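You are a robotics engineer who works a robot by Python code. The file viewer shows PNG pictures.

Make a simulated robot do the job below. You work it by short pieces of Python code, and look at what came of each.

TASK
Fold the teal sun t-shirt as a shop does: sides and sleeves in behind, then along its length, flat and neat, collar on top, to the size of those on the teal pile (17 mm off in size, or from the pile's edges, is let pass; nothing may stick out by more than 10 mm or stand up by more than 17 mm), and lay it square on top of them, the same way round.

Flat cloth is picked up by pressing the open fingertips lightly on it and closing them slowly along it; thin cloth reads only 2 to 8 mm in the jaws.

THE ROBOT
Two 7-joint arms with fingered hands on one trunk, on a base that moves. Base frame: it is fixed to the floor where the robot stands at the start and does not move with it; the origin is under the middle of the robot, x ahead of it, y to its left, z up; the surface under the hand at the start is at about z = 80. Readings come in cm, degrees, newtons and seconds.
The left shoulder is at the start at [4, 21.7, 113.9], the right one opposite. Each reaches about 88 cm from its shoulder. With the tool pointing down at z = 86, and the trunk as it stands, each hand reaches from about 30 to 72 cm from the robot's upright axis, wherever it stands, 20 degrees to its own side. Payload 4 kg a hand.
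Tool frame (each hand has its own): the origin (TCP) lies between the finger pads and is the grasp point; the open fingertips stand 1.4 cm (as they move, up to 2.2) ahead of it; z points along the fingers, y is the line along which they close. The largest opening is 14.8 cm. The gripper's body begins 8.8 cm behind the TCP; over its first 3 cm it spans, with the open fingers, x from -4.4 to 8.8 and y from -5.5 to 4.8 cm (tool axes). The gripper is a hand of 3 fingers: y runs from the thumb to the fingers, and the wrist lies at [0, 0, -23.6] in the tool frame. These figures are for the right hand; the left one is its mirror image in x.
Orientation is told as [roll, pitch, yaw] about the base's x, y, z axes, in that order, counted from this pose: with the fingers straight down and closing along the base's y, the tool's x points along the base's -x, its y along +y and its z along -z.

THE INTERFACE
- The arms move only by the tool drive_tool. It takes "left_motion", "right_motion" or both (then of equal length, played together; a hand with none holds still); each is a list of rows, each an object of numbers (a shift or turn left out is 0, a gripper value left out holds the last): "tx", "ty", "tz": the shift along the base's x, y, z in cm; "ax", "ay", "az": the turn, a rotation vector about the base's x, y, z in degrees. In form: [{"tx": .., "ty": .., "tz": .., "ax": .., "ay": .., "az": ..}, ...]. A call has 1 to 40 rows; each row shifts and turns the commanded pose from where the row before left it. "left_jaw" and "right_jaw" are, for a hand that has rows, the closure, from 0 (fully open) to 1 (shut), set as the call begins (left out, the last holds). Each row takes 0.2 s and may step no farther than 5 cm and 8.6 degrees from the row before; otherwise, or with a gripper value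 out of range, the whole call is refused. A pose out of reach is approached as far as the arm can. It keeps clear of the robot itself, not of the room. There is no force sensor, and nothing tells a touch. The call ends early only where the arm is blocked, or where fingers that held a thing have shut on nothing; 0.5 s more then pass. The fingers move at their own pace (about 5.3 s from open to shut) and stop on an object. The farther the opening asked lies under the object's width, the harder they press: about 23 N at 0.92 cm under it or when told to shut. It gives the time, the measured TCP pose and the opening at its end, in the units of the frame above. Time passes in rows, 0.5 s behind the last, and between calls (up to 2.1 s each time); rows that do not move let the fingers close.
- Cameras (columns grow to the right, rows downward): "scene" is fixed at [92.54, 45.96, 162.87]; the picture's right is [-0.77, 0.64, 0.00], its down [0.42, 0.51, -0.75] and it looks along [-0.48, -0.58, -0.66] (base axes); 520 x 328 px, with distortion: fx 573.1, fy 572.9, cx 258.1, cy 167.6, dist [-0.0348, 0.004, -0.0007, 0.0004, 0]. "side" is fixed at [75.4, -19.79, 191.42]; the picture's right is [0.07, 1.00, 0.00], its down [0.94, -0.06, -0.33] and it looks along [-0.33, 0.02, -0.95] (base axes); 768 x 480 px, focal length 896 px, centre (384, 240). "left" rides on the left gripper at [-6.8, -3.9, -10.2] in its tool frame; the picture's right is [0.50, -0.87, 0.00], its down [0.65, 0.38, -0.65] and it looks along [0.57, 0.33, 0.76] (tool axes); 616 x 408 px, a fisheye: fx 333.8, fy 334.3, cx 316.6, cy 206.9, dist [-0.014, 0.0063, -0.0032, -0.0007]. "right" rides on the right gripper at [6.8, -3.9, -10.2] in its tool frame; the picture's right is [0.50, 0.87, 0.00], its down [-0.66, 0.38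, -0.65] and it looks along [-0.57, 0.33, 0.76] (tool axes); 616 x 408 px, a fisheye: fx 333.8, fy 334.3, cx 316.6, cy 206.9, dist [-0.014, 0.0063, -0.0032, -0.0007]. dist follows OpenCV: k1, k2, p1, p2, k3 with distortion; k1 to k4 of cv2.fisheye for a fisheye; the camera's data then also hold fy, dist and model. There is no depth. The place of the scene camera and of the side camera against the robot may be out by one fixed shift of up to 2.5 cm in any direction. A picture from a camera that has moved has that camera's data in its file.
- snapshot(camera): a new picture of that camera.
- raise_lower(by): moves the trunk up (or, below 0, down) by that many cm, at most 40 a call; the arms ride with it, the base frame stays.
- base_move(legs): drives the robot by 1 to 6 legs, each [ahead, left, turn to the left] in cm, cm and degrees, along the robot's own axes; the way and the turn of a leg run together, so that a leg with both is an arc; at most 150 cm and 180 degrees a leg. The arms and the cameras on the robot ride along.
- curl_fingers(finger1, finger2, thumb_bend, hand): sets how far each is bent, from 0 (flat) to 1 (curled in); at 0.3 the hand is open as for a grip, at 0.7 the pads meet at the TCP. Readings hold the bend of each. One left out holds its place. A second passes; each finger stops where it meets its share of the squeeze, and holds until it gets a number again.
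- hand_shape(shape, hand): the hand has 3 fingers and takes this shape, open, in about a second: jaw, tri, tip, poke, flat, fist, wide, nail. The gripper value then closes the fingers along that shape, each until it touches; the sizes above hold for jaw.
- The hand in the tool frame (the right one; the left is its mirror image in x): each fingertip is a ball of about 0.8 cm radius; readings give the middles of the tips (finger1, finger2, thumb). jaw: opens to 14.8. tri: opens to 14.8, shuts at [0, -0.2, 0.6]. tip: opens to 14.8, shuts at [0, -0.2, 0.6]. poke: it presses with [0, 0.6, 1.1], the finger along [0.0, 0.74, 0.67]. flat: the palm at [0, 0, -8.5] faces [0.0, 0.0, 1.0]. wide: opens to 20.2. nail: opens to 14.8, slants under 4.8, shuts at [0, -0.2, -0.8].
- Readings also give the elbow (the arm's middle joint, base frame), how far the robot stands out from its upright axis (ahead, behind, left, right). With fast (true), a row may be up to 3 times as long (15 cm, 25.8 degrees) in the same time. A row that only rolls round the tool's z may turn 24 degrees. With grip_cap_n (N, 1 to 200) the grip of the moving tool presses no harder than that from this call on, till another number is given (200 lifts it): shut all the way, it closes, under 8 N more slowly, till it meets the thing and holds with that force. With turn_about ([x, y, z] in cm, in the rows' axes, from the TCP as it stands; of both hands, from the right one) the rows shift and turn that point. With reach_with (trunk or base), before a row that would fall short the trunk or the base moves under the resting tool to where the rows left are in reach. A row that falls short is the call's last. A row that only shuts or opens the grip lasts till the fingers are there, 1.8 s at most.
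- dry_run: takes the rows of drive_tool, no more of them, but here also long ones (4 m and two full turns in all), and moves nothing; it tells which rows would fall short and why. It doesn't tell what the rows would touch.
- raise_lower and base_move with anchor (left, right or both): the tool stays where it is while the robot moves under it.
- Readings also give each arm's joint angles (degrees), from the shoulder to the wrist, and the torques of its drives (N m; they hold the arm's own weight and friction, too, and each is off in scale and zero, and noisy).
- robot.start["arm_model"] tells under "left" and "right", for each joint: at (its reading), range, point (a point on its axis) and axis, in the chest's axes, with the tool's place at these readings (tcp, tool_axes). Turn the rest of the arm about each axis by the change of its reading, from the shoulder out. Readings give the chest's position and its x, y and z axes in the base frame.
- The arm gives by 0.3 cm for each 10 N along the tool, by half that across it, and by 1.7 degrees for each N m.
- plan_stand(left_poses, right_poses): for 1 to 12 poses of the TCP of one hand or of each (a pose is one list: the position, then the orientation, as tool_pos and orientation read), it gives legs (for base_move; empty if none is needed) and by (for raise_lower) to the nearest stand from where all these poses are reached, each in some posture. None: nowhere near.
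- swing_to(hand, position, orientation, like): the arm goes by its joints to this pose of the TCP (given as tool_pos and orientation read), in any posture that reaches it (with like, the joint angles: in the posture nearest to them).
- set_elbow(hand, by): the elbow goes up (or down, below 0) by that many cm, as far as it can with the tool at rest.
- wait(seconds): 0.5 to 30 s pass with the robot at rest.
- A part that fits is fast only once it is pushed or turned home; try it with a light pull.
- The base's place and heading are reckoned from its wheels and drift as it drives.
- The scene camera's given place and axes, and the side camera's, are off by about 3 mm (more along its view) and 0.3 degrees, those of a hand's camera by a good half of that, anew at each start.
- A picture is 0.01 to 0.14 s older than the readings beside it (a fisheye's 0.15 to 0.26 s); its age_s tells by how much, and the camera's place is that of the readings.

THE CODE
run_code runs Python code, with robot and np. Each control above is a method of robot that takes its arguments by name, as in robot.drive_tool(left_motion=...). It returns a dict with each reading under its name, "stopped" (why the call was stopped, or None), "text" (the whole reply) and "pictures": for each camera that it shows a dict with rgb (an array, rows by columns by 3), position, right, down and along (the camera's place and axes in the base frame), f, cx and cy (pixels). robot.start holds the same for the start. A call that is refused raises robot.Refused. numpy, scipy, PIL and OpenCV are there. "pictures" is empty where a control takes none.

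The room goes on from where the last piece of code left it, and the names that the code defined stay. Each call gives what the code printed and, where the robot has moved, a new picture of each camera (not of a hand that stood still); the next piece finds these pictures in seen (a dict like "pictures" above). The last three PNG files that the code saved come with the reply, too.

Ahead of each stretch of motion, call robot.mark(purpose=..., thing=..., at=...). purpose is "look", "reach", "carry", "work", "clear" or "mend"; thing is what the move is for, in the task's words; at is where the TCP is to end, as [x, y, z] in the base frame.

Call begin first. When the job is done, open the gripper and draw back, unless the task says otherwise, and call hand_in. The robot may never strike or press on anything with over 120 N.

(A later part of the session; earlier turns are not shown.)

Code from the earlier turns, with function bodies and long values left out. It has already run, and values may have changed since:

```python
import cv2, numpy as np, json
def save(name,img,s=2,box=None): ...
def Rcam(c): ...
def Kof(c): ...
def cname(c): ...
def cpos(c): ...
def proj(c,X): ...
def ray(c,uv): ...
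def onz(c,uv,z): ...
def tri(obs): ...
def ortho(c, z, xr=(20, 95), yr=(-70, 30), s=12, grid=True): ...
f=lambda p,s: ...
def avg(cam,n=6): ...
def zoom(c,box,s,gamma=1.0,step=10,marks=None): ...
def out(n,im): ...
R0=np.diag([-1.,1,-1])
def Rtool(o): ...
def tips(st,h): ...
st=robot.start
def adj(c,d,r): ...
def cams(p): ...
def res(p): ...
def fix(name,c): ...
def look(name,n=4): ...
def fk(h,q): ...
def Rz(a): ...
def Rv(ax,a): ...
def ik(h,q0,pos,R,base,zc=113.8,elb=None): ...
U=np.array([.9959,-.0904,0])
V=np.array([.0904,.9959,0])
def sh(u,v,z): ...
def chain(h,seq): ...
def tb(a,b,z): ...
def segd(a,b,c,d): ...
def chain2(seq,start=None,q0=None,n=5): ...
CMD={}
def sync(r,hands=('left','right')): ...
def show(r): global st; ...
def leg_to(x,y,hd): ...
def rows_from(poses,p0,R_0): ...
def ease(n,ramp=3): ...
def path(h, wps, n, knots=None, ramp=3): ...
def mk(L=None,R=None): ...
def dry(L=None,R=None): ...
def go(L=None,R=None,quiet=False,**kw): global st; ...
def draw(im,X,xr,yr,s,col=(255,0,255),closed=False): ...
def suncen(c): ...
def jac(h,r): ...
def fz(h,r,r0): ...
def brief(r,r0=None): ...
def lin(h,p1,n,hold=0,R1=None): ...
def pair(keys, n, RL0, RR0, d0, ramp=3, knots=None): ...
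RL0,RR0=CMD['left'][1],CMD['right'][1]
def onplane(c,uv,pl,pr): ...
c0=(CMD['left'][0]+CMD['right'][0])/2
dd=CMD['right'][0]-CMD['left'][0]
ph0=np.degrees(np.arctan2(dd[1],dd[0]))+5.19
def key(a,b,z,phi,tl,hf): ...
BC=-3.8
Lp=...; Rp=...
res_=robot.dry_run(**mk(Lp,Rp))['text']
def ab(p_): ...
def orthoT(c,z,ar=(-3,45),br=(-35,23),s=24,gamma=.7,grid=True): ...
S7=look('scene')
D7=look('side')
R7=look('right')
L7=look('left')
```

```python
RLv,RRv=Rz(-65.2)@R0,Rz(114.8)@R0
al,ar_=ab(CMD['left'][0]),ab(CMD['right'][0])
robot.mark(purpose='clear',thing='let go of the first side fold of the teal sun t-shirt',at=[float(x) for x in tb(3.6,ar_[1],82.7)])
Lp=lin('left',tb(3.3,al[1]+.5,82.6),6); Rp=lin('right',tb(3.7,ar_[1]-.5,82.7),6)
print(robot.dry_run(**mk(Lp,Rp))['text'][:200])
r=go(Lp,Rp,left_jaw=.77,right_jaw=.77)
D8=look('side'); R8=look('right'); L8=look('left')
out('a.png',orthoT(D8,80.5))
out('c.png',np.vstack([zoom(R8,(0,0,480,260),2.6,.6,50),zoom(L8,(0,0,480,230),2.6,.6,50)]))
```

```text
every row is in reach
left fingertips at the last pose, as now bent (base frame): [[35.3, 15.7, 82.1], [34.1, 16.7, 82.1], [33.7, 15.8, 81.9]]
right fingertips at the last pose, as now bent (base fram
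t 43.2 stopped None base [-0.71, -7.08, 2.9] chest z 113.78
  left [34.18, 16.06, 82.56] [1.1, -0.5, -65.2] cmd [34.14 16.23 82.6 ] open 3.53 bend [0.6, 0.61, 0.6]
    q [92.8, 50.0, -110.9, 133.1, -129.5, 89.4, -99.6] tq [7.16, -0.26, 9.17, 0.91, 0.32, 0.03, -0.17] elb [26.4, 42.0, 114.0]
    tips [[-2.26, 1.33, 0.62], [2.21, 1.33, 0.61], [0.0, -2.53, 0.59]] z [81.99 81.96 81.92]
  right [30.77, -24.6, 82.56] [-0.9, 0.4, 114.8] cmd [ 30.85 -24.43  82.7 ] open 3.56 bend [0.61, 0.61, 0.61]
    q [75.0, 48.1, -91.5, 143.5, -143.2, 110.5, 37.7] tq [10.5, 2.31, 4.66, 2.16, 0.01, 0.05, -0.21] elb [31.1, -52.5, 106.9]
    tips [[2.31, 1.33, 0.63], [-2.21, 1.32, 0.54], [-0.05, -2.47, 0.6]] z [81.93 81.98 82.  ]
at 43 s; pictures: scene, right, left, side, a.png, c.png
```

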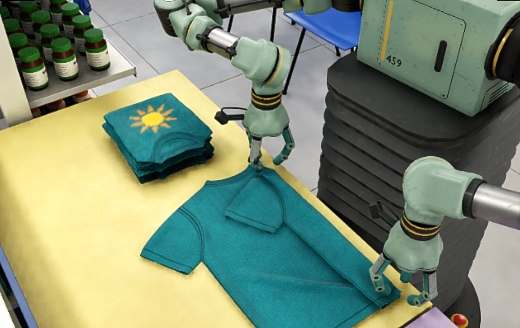

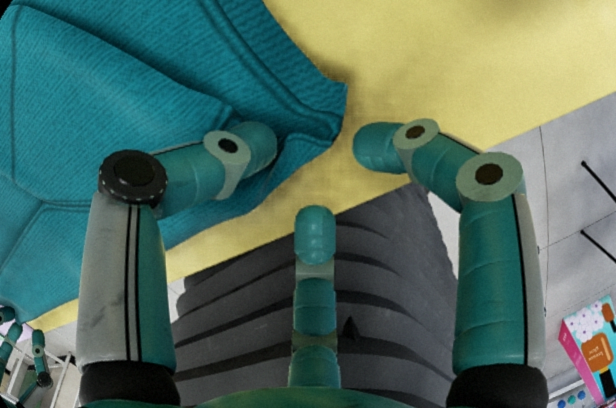

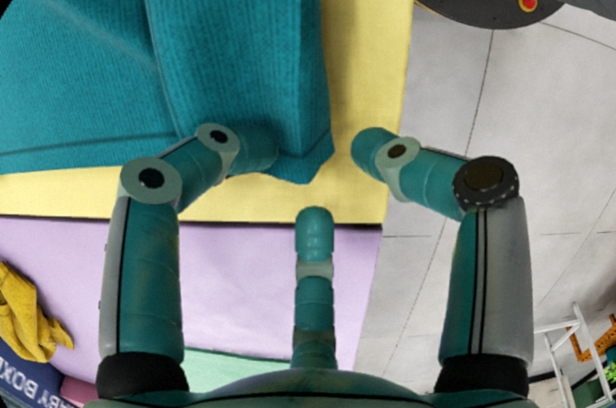

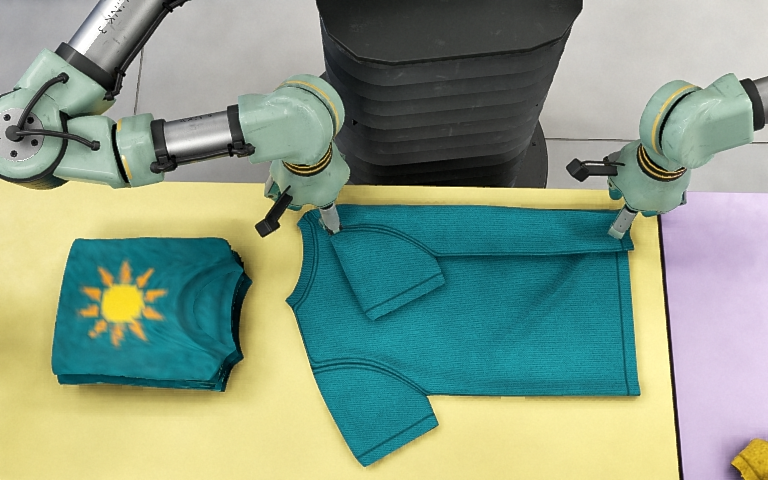

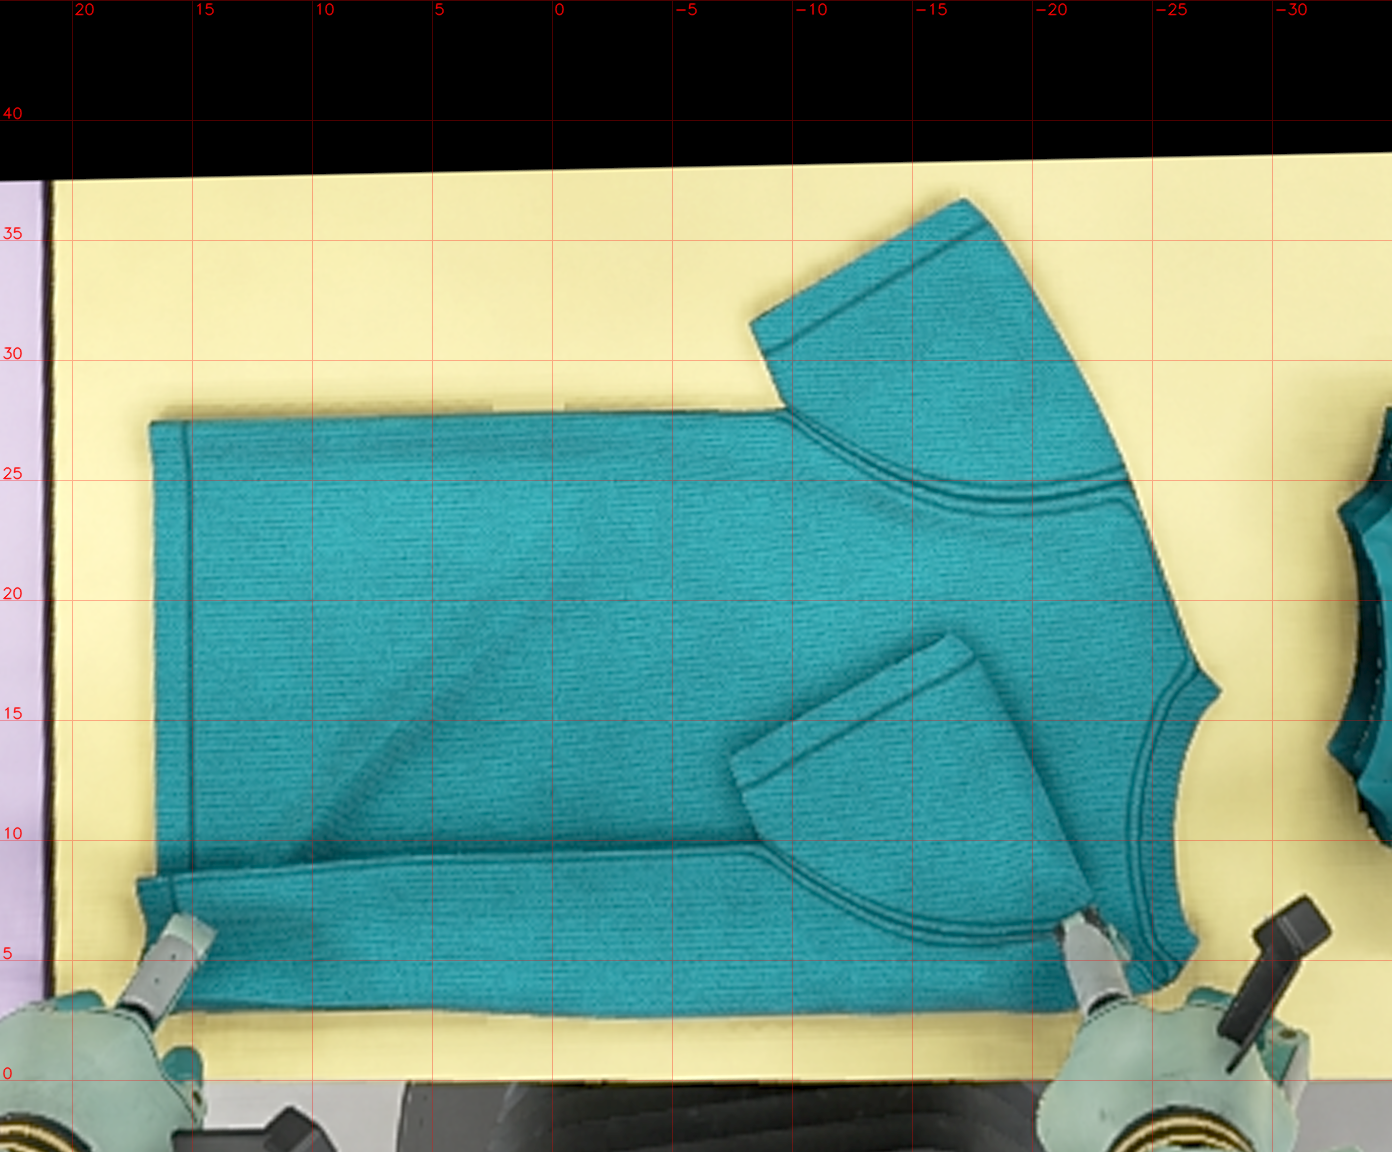

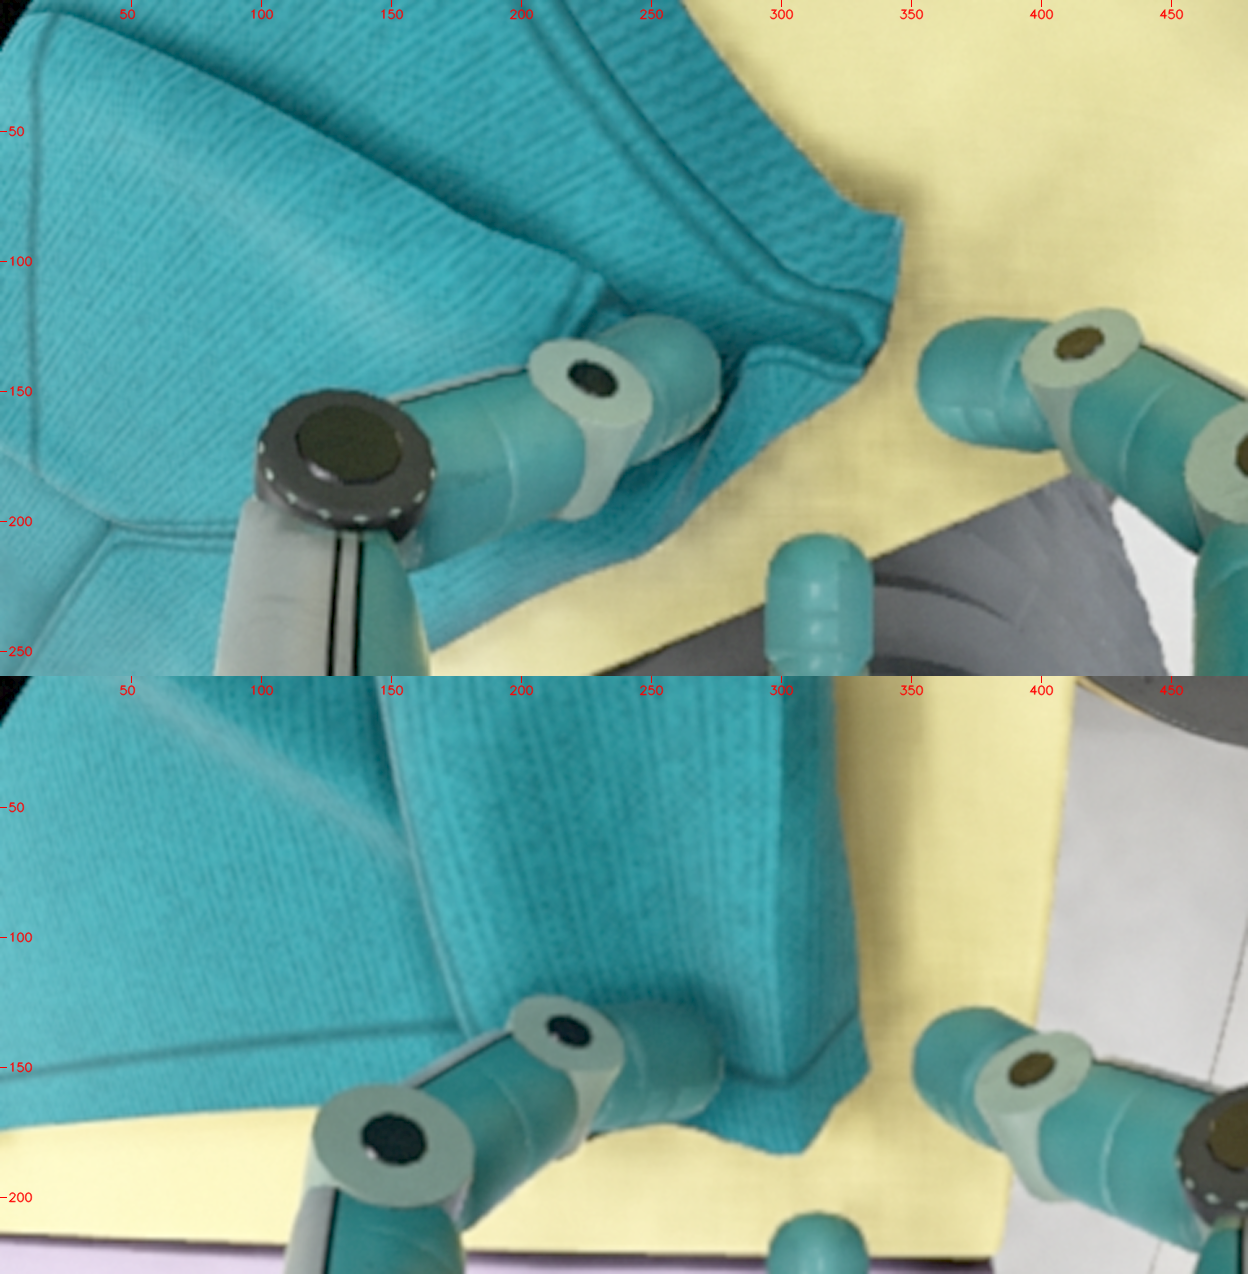

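```python
Lp=path('left',[(tb(3.8,16.6,87),RLv),(tb(14,16.3,90),RLv),(tb(24.8,16.0,86),RLv)],14,knots=[0,.22,.6,1],ramp=2.5)
Rp=path('right',[(tb(4.5,-24.2,87),RRv),(tb(19,-21,90),RRv),(tb(33.4,-17.85,86),RRv)],14,knots=[0,.22,.6,1],ramp=2.5)
res_=robot.dry_run(**mk(Lp,Rp))['text']; print(res_[:200])
if res_.startswith('every row'):
    robot.mark(purpose='reach',thing='far side and sleeve of the teal sun t-shirt',at=[float(x) for x in Rp[-1][0]])
    r=go(Lp,Rp)
    D9=look('side'); R9=look('right'); L9=look('left'); S9=look('scene')
    out('a.png',orthoT(D9,80.7)); out('b.png',zoom(S9,(125,140,425,328),5,.65,20))
    out('c.png',np.hstack([orthoT(L9,80.4,(10,40),(0,23),28),orthoT(R9,80.4,(10,40),(-30,-3),28)]))
```

```text
every row is in reach
left fingertips at the last pose, as now bent (base frame): [[57.7, 12.1, 85.4], [55.8, 16.1, 85.4], [53.3, 12.5, 85.4]]
right fingertips at the last pose, as now bent (base fram
t 46.4 stopped None base [-0.71, -7.08, 2.9] chest z 113.78
  left [55.52, 13.55, 85.94] [0.0, -0.1, -65.1] cmd [55.49 13.69 86.  ] open 3.53 bend [0.6, 0.61, 0.6]
    q [95.4, 29.4, -107.2, 81.5, -110.1, 90.7, -134.1] tq [11.26, -1.3, 10.72, -1.23, 0.22, -0.04, -0.13] elb [34.5, 31.6, 116.1]
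    tips [[-2.26, 1.33, 0.62], [2.21, 1.33, 0.61], [0.0, -2.53, 0.59]] z [85.32 85.33 85.35]
  right [60.98, -20.93, 85.85] [0.1, 0.1, 114.9] cmd [ 61.  -20.8  86. ] open 3.56 bend [0.61, 0.61, 0.61]
    q [86.7, 24.0, -91.7, 68.1, -124.5, 103.9, -10.5] tq [18.46, -0.23, 6.15, 0.82, 0.05, -0.11, -0.24] elb [39.3, -39.1, 111.8]
    tips [[2.31, 1.33, 0.63], [-2.21, 1.32, 0.54], [-0.05, -2.47, 0.6]] z [85.23 85.31 85.25]
at 46 s; pictures: scene, right, left, side, a.png, b.png, c.png
```

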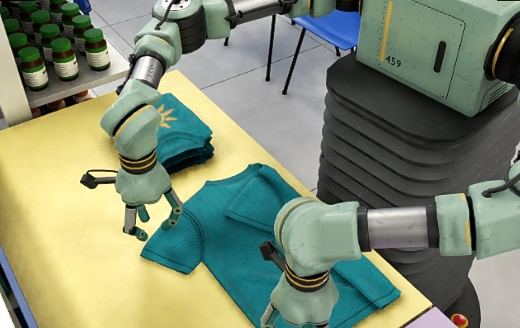

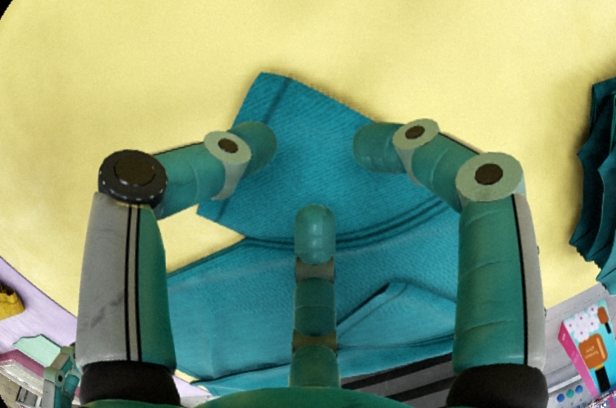

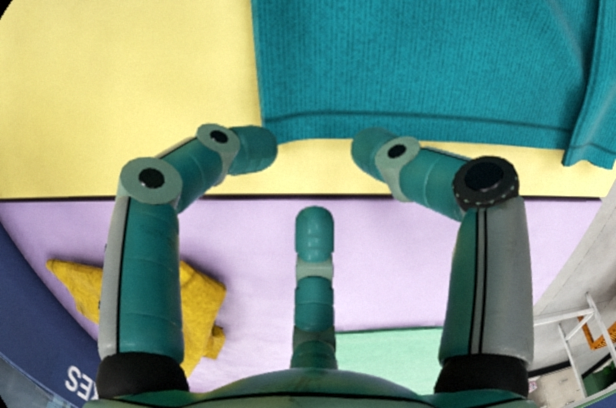

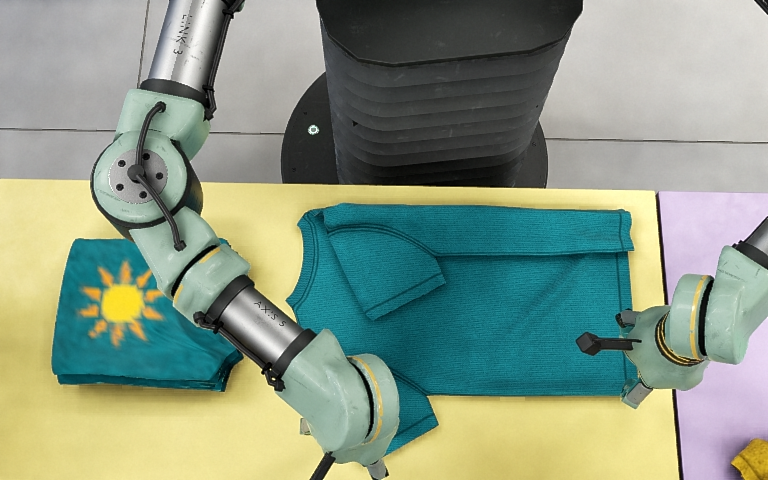

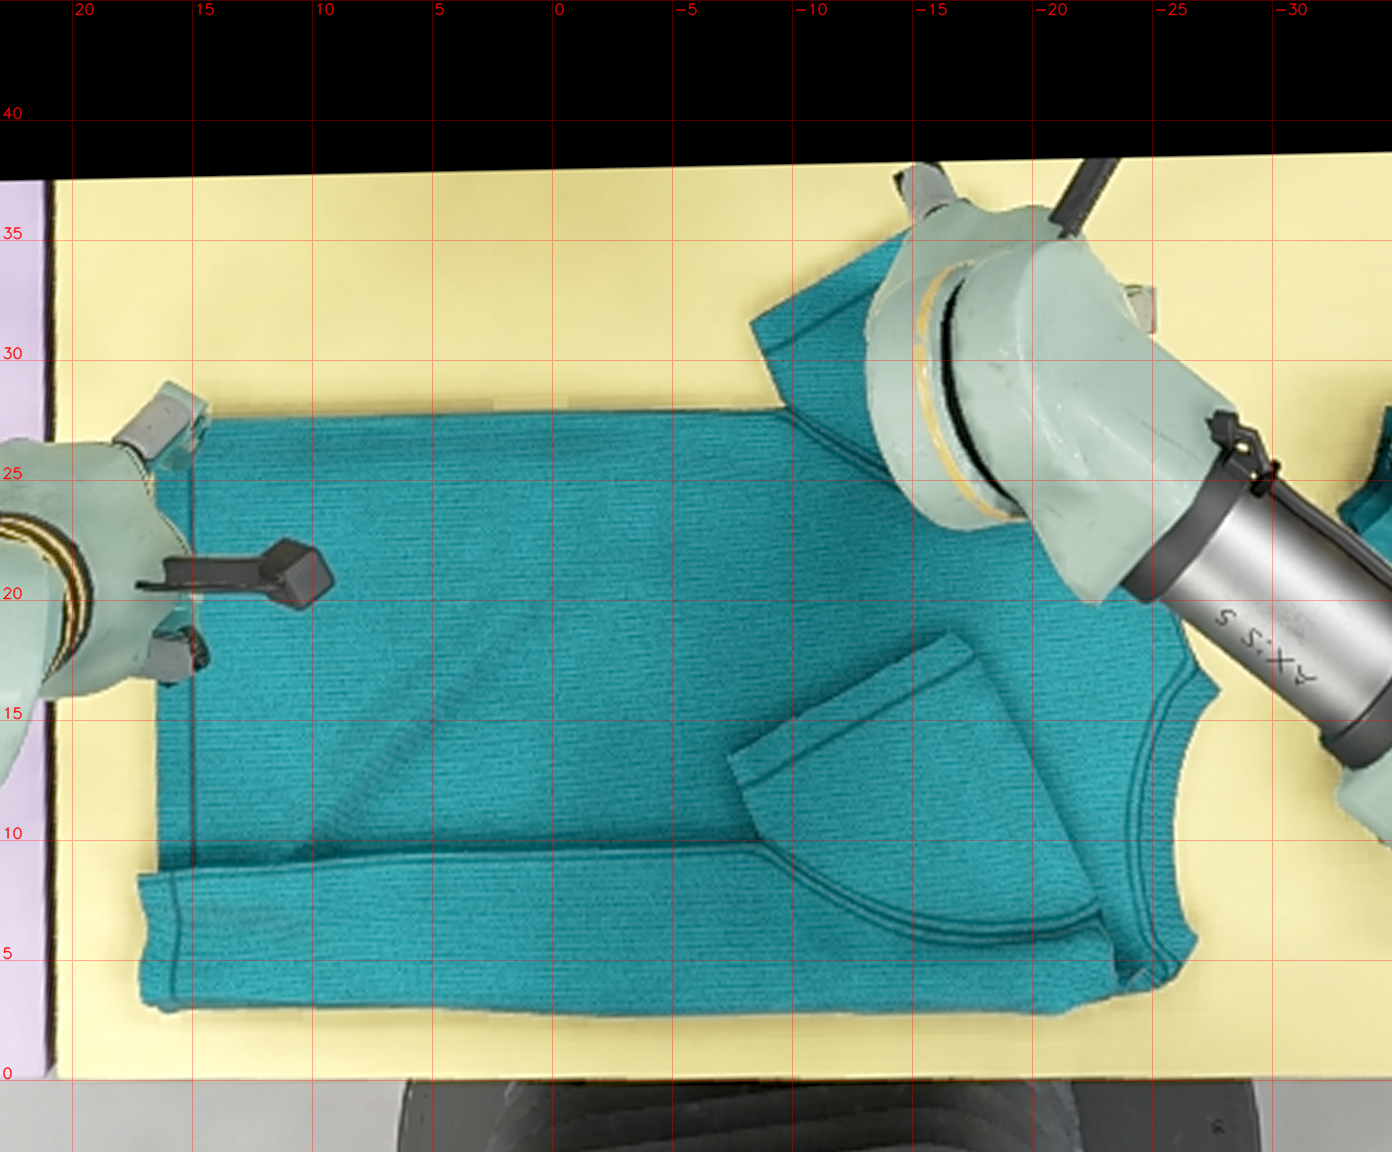

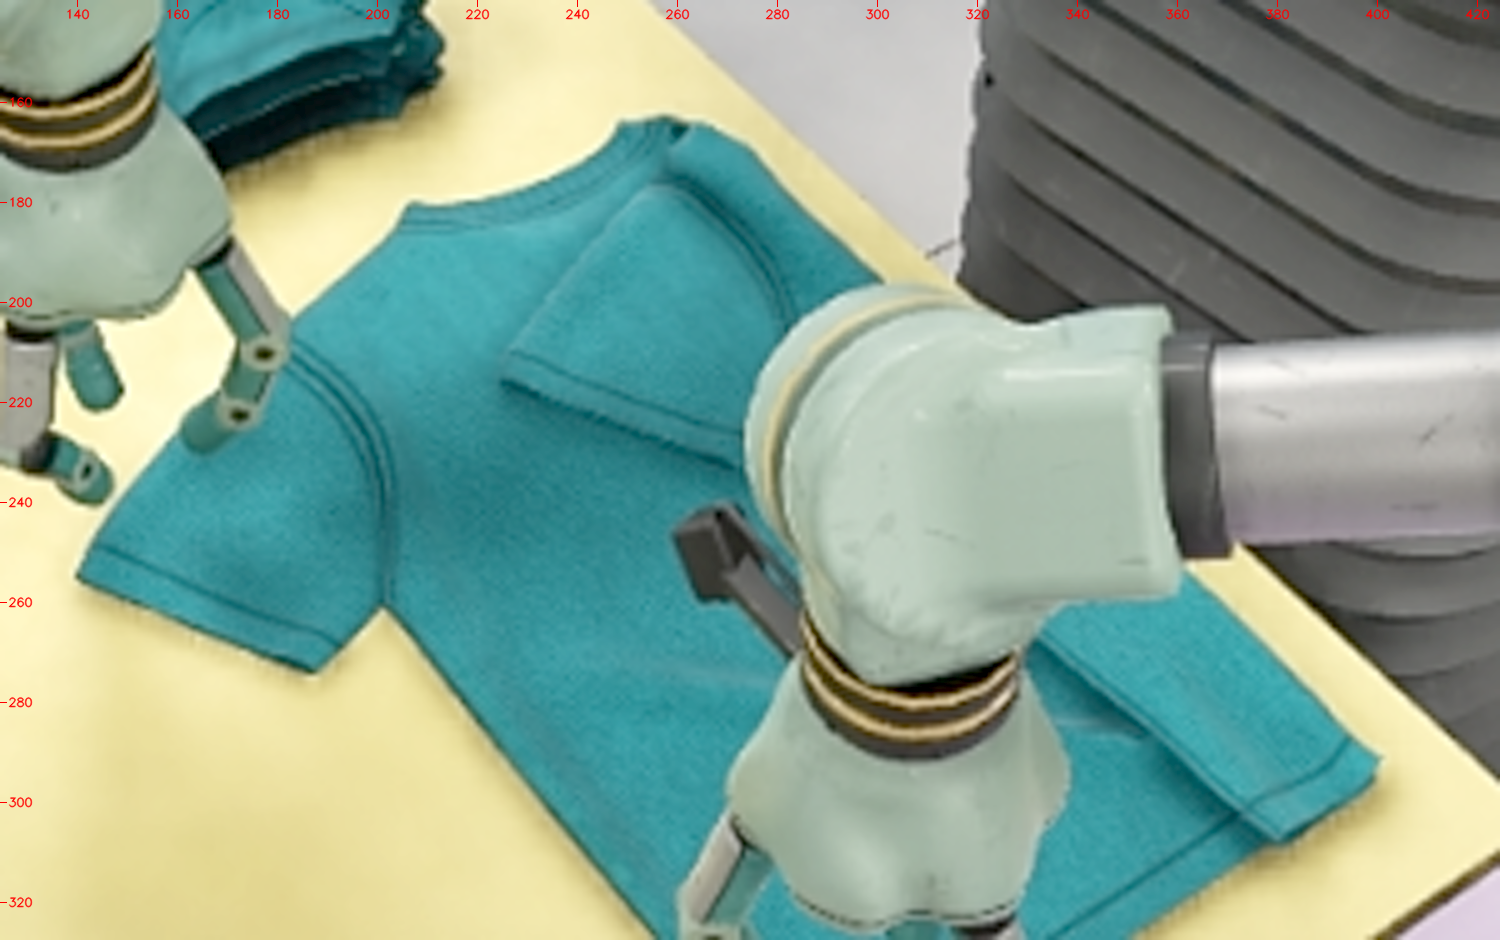

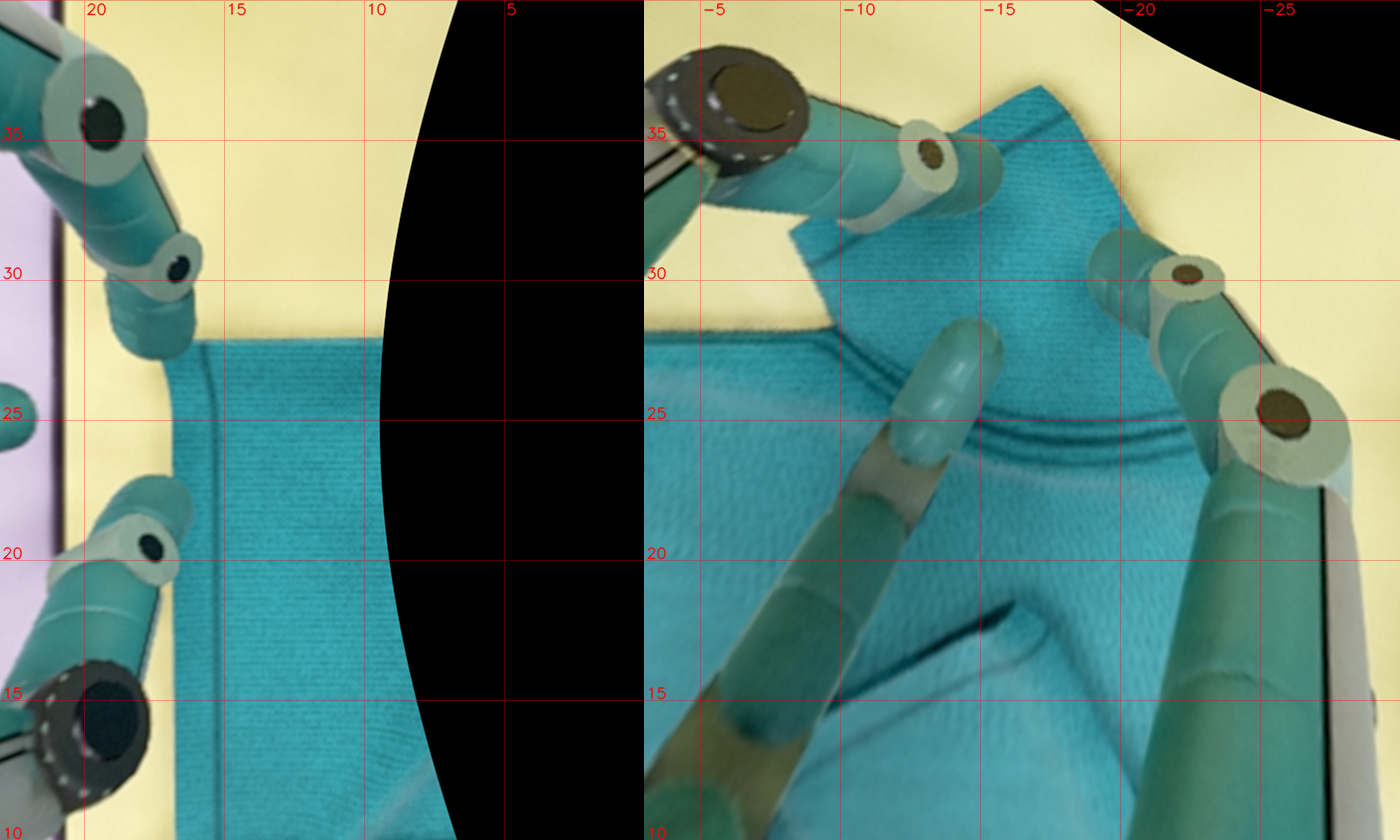

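```python
r0=st
robot.mark(purpose='reach',thing='far side and sleeve of the teal sun t-shirt',at=[float(x) for x in tb(33.7,-17.8,81.35)])
r=go(path('left',[(tb(26.0,16.0,83),RLv),(tb(26.0,16.0,81.35),RLv)],7,ramp=2.5),path('right',[(tb(33.7,-17.7,83),RRv),(tb(33.7,-17.7,81.35),RRv)],7,ramp=2.5),quiet=True); brief(r,r0)
print([ab(x) for x in tips(r,'left')],[ab(x) for x in tips(r,'right')])
La=look('left',2); Ra=look('right',2)
robot.mark(purpose='work',thing='pinch the far side and sleeve of the teal sun t-shirt',at=[float(x) for x in tb(32.5,-17.0,81.3)])
r=go(lin('left',tb(25.3,15.3,81.3),6,2),lin('right',tb(32.5,-17.0,81.3),6,2),left_jaw=1,right_jaw=1,quiet=True); show(r)
Lb=look('left',2); Rb=look('right',2)
out('a.png',np.vstack([np.hstack([zoom(La,(180,60,460,260),3,.55,0),zoom(Ra,(180,60,460,260),3,.55,0)]),np.hstack([zoom(Lb,(180,60,460,260),3,.55,0),zoom(Rb,(180,60,460,260),3,.55,0)])]))
```

```text
left [56.7, 13.4, 81.61] cmd z 81.35 [0.0, -0.2, -65.2] open 3.43 tipz [0.62 0.61 0.62] F [ 0.03 -1.93  3.22]
  right [61.29, -20.71, 81.68] cmd z 81.35 [-0.3, 0.0, 114.9] open 3.51 tipz [0.63 0.63 0.6 ] F [-0.    1.05  7.25]
[array([28.31, 14.52, 81.  ]), array([26.07, 18.39, 80.99]), array([23.9 , 14.62, 80.99])] [array([ 33.69, -20.4 ,  81.04]), array([ 31.47, -16.57,  81.04]), array([ 35.8 , -16.45,  81.09])]
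t 50.5 stopped None base [-0.7, -7.08, 2.9] chest z 113.78
  left [56.1, 12.73, 81.66] [0.3, -0.2, -65.1] cmd [55.93 12.95 81.3 ] open 0.0 bend [0.69, 0.69, 0.69]
    q [90.5, 27.0, -107.5, 77.6, -111.3, 86.6, -133.1] tq [8.44, -0.56, 7.45, -0.6, 0.33, -0.12, -0.24] elb [35.2, 30.2, 113.3]
    tips [[-0.76, 0.42, 0.69], [0.76, 0.45, 0.76], [-0.09, -0.92, 0.64]] z [80.97 80.9  81.02]
  right [60.3, -20.0, 81.68] [-0.4, 0.2, 114.9] cmd [ 60.18 -19.87  81.3 ] open 0.29 bend [0.69, 0.7, 0.69]
    q [82.3, 23.1, -91.5, 68.2, -126.0, 99.5, -7.1] tq [13.38, 0.14, 2.74, 1.01, 0.38, 0.33, -0.24] elb [39.2, -38.6, 109.1]
    tips [[0.9, 0.45, 0.56], [-0.72, 0.43, 0.49], [0.0, -0.79, 0.48]] z [81.12 81.18 81.21]
at 51 s; pictures: scene, right, left, side, a.png
```

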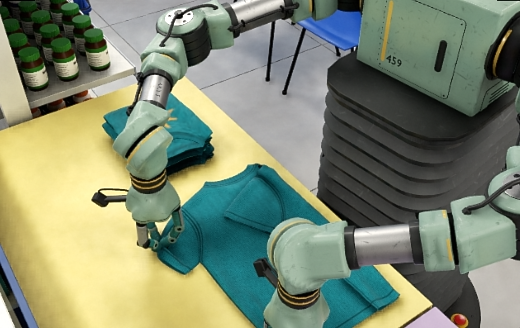

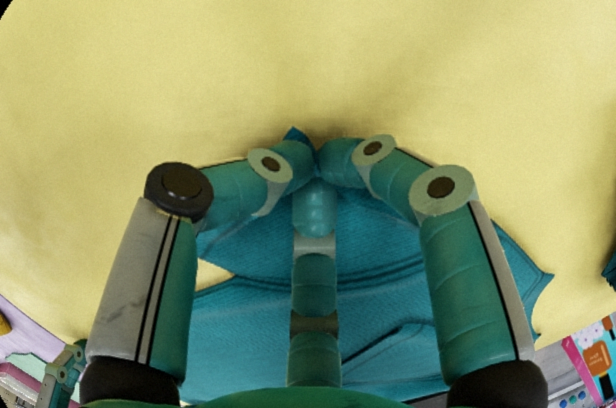

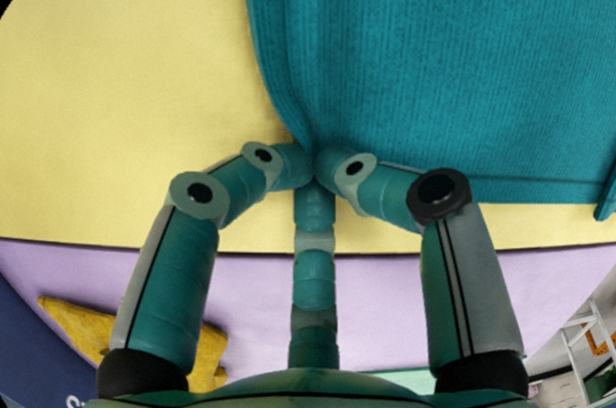

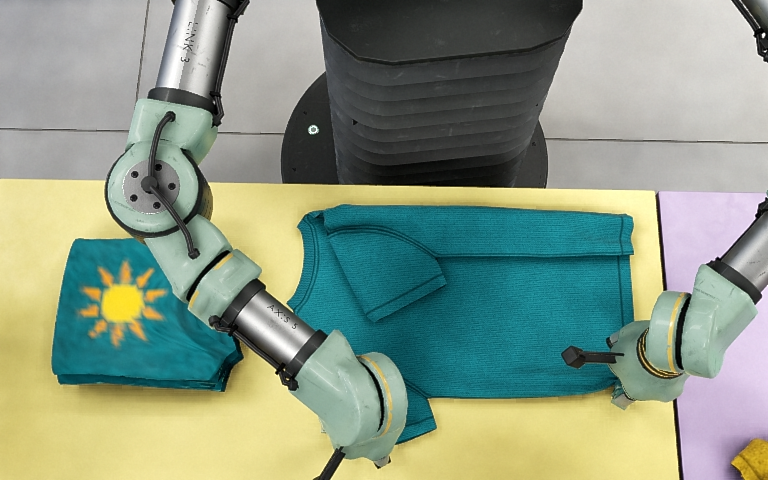

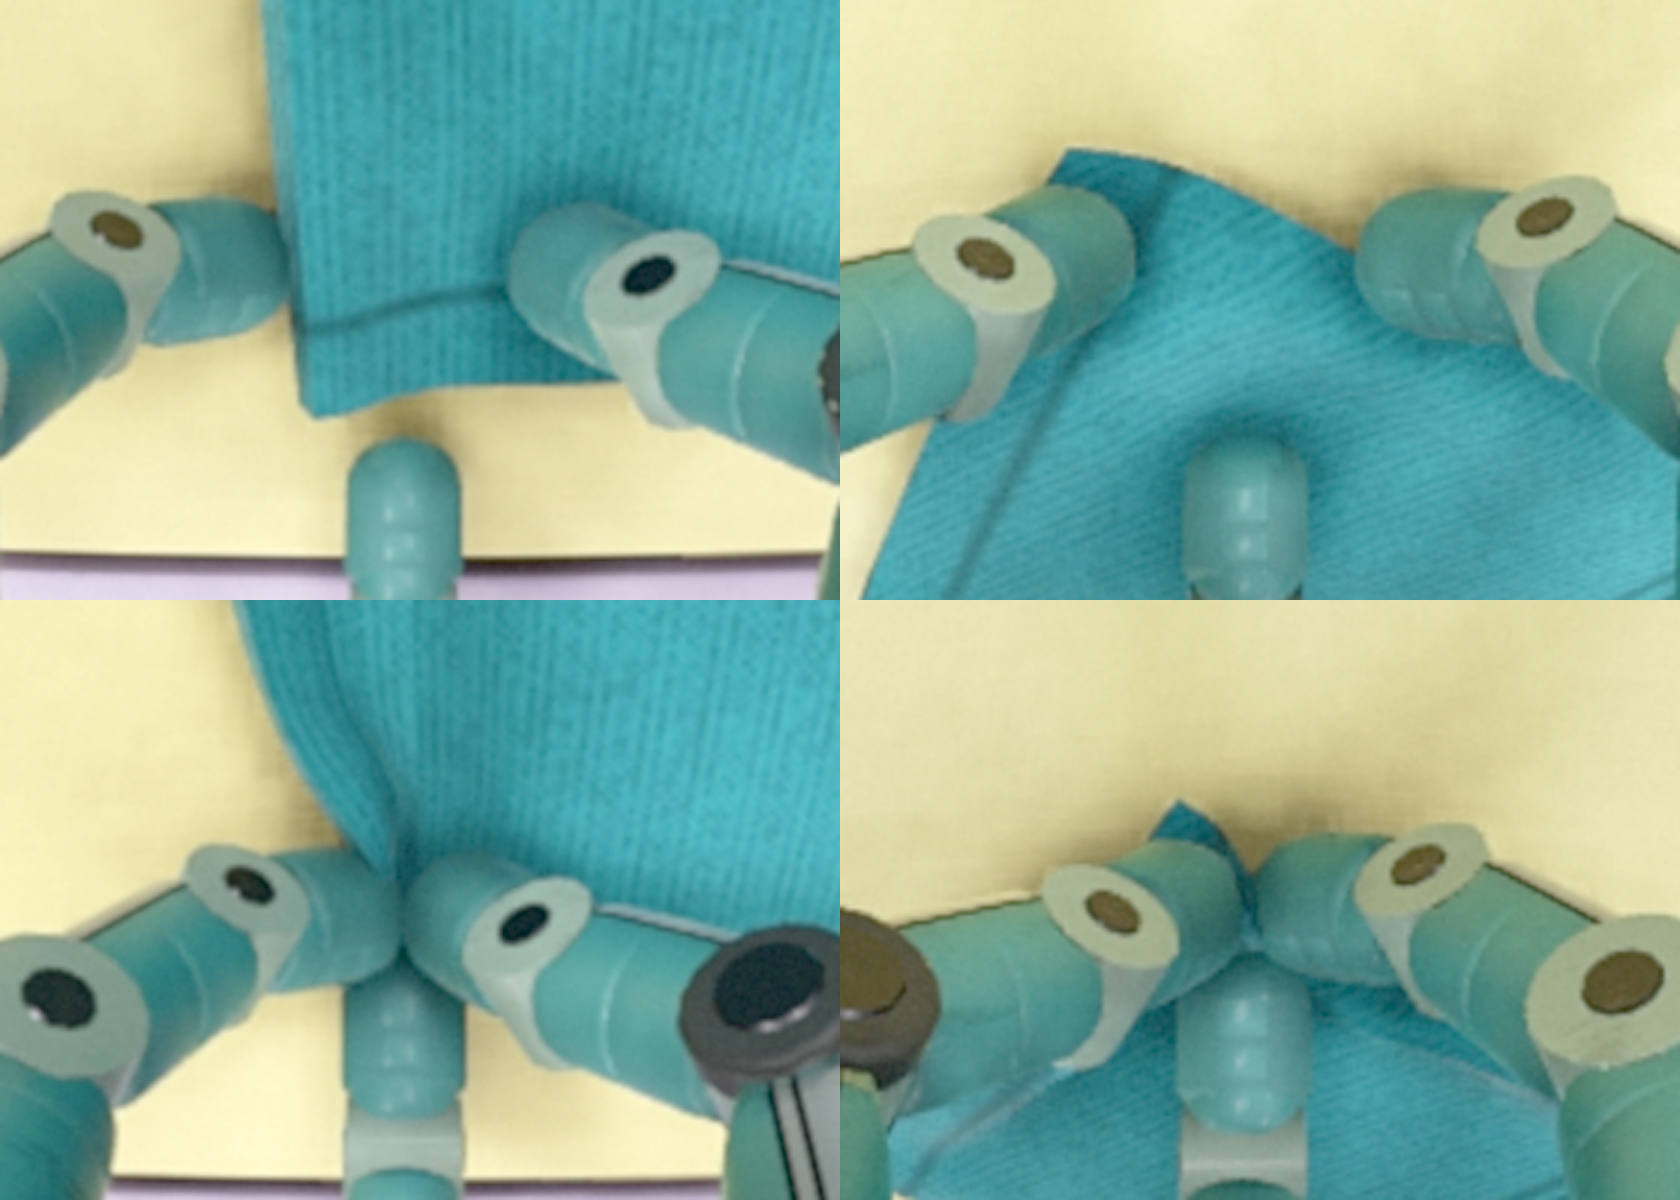

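```python
def arc(h,a1,b1,z1,top,tl,Rbase,n=16,ramp=3):
    a0,b0,z0=ab(CMD[h][0]); o=[]
    for s in ease(n,ramp):
        th=np.pi*s; w=(1-np.cos(th))/2
        o.append((tb(a0+(a1-a0)*w,b0+(b1-b0)*w,z0+(z1-z0)*w+(top-(z0+z1)/2)*np.sin(th)),Rv(V,-tl*s)@Rbase))
    return o
Lp=arc('left',17.0,15.3,83.1,85.3,30,RLv,20); Rp=arc('right',9.4,-17.0,83.6,91.5,20,RRv,20)
res_=robot.dry_run(**mk(Lp,Rp))['text']; print(res_[:300])
if res_.startswith('every row'):
    robot.mark(purpose='work',thing='fold the second side and sleeve of the teal sun t-shirt in',at=[float(x) for x in Rp[-1][0]])
    r=go(Lp,Rp)
    Da=look('side'); Ra=look('right'); La=look('left'); Sa=look('scene')
    out('a.png',orthoT(Da,81.0,(-3,33))); out('b.png',zoom(Sa,(165,140,425,328),5.5,.65,20))
    out('c.png',np.vstack([zoom(Ra,(60,0,540,260),2.6,.6,50),zoom(La,(60,0,540,230),2.6,.6,50)]))
```

```text
every row is in reach
left fingertips at the last pose, as now bent (base frame): [[48.6, 13.0, 82.8], [48.1, 14.3, 82.4], [47.3, 13.1, 82.1]]
right fingertips at the last pose, as now bent (base frame): [[37.2, -19.0, 82.9], [36.7, -17.5, 82.8], [38.0, -17.6, 83.3]]
t 55.1 stopped None base [-0.71, -7.08, 2.9] chest z 113.88
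  left [47.66, 13.54, 83.06] [26.8, -14.6, -68.7] cmd [47.66 13.7  83.1 ] open 0.0 bend [0.7, 0.69, 0.69]
    q [87.4, 46.2, -109.0, 127.2, -159.6, 82.2, -88.3] tq [7.91, 0.74, 9.85, 0.99, -0.15, -0.1, -0.12] elb [28.1, 40.3, 111.7]
    tips [[-0.76, 0.42, 0.69], [0.76, 0.45, 0.76], [-0.09, -0.92, 0.64]] z [82.84 82.41 82.13]
  right [37.1, -17.85, 83.49] [-17.4, 9.6, 113.4] cmd [ 37.17 -17.78  83.6 ] open 0.29 bend [0.69, 0.7, 0.69]
    q [84.9, 31.0, -104.9, 141.3, -161.0, 113.2, 53.4] tq [12.64, 0.5, 4.68, 1.92, -0.09, -0.11, -0.28] elb [37.6, -43.4, 110.3]
    tips [[0.9, 0.45, 0.56], [-0.72, 0.43, 0.49], [0.0, -0.79, 0.48]] z [82.98 82.78 83.27]
at 55 s; pictures: scene, right, left, side, a.png, b.png, c.png
```

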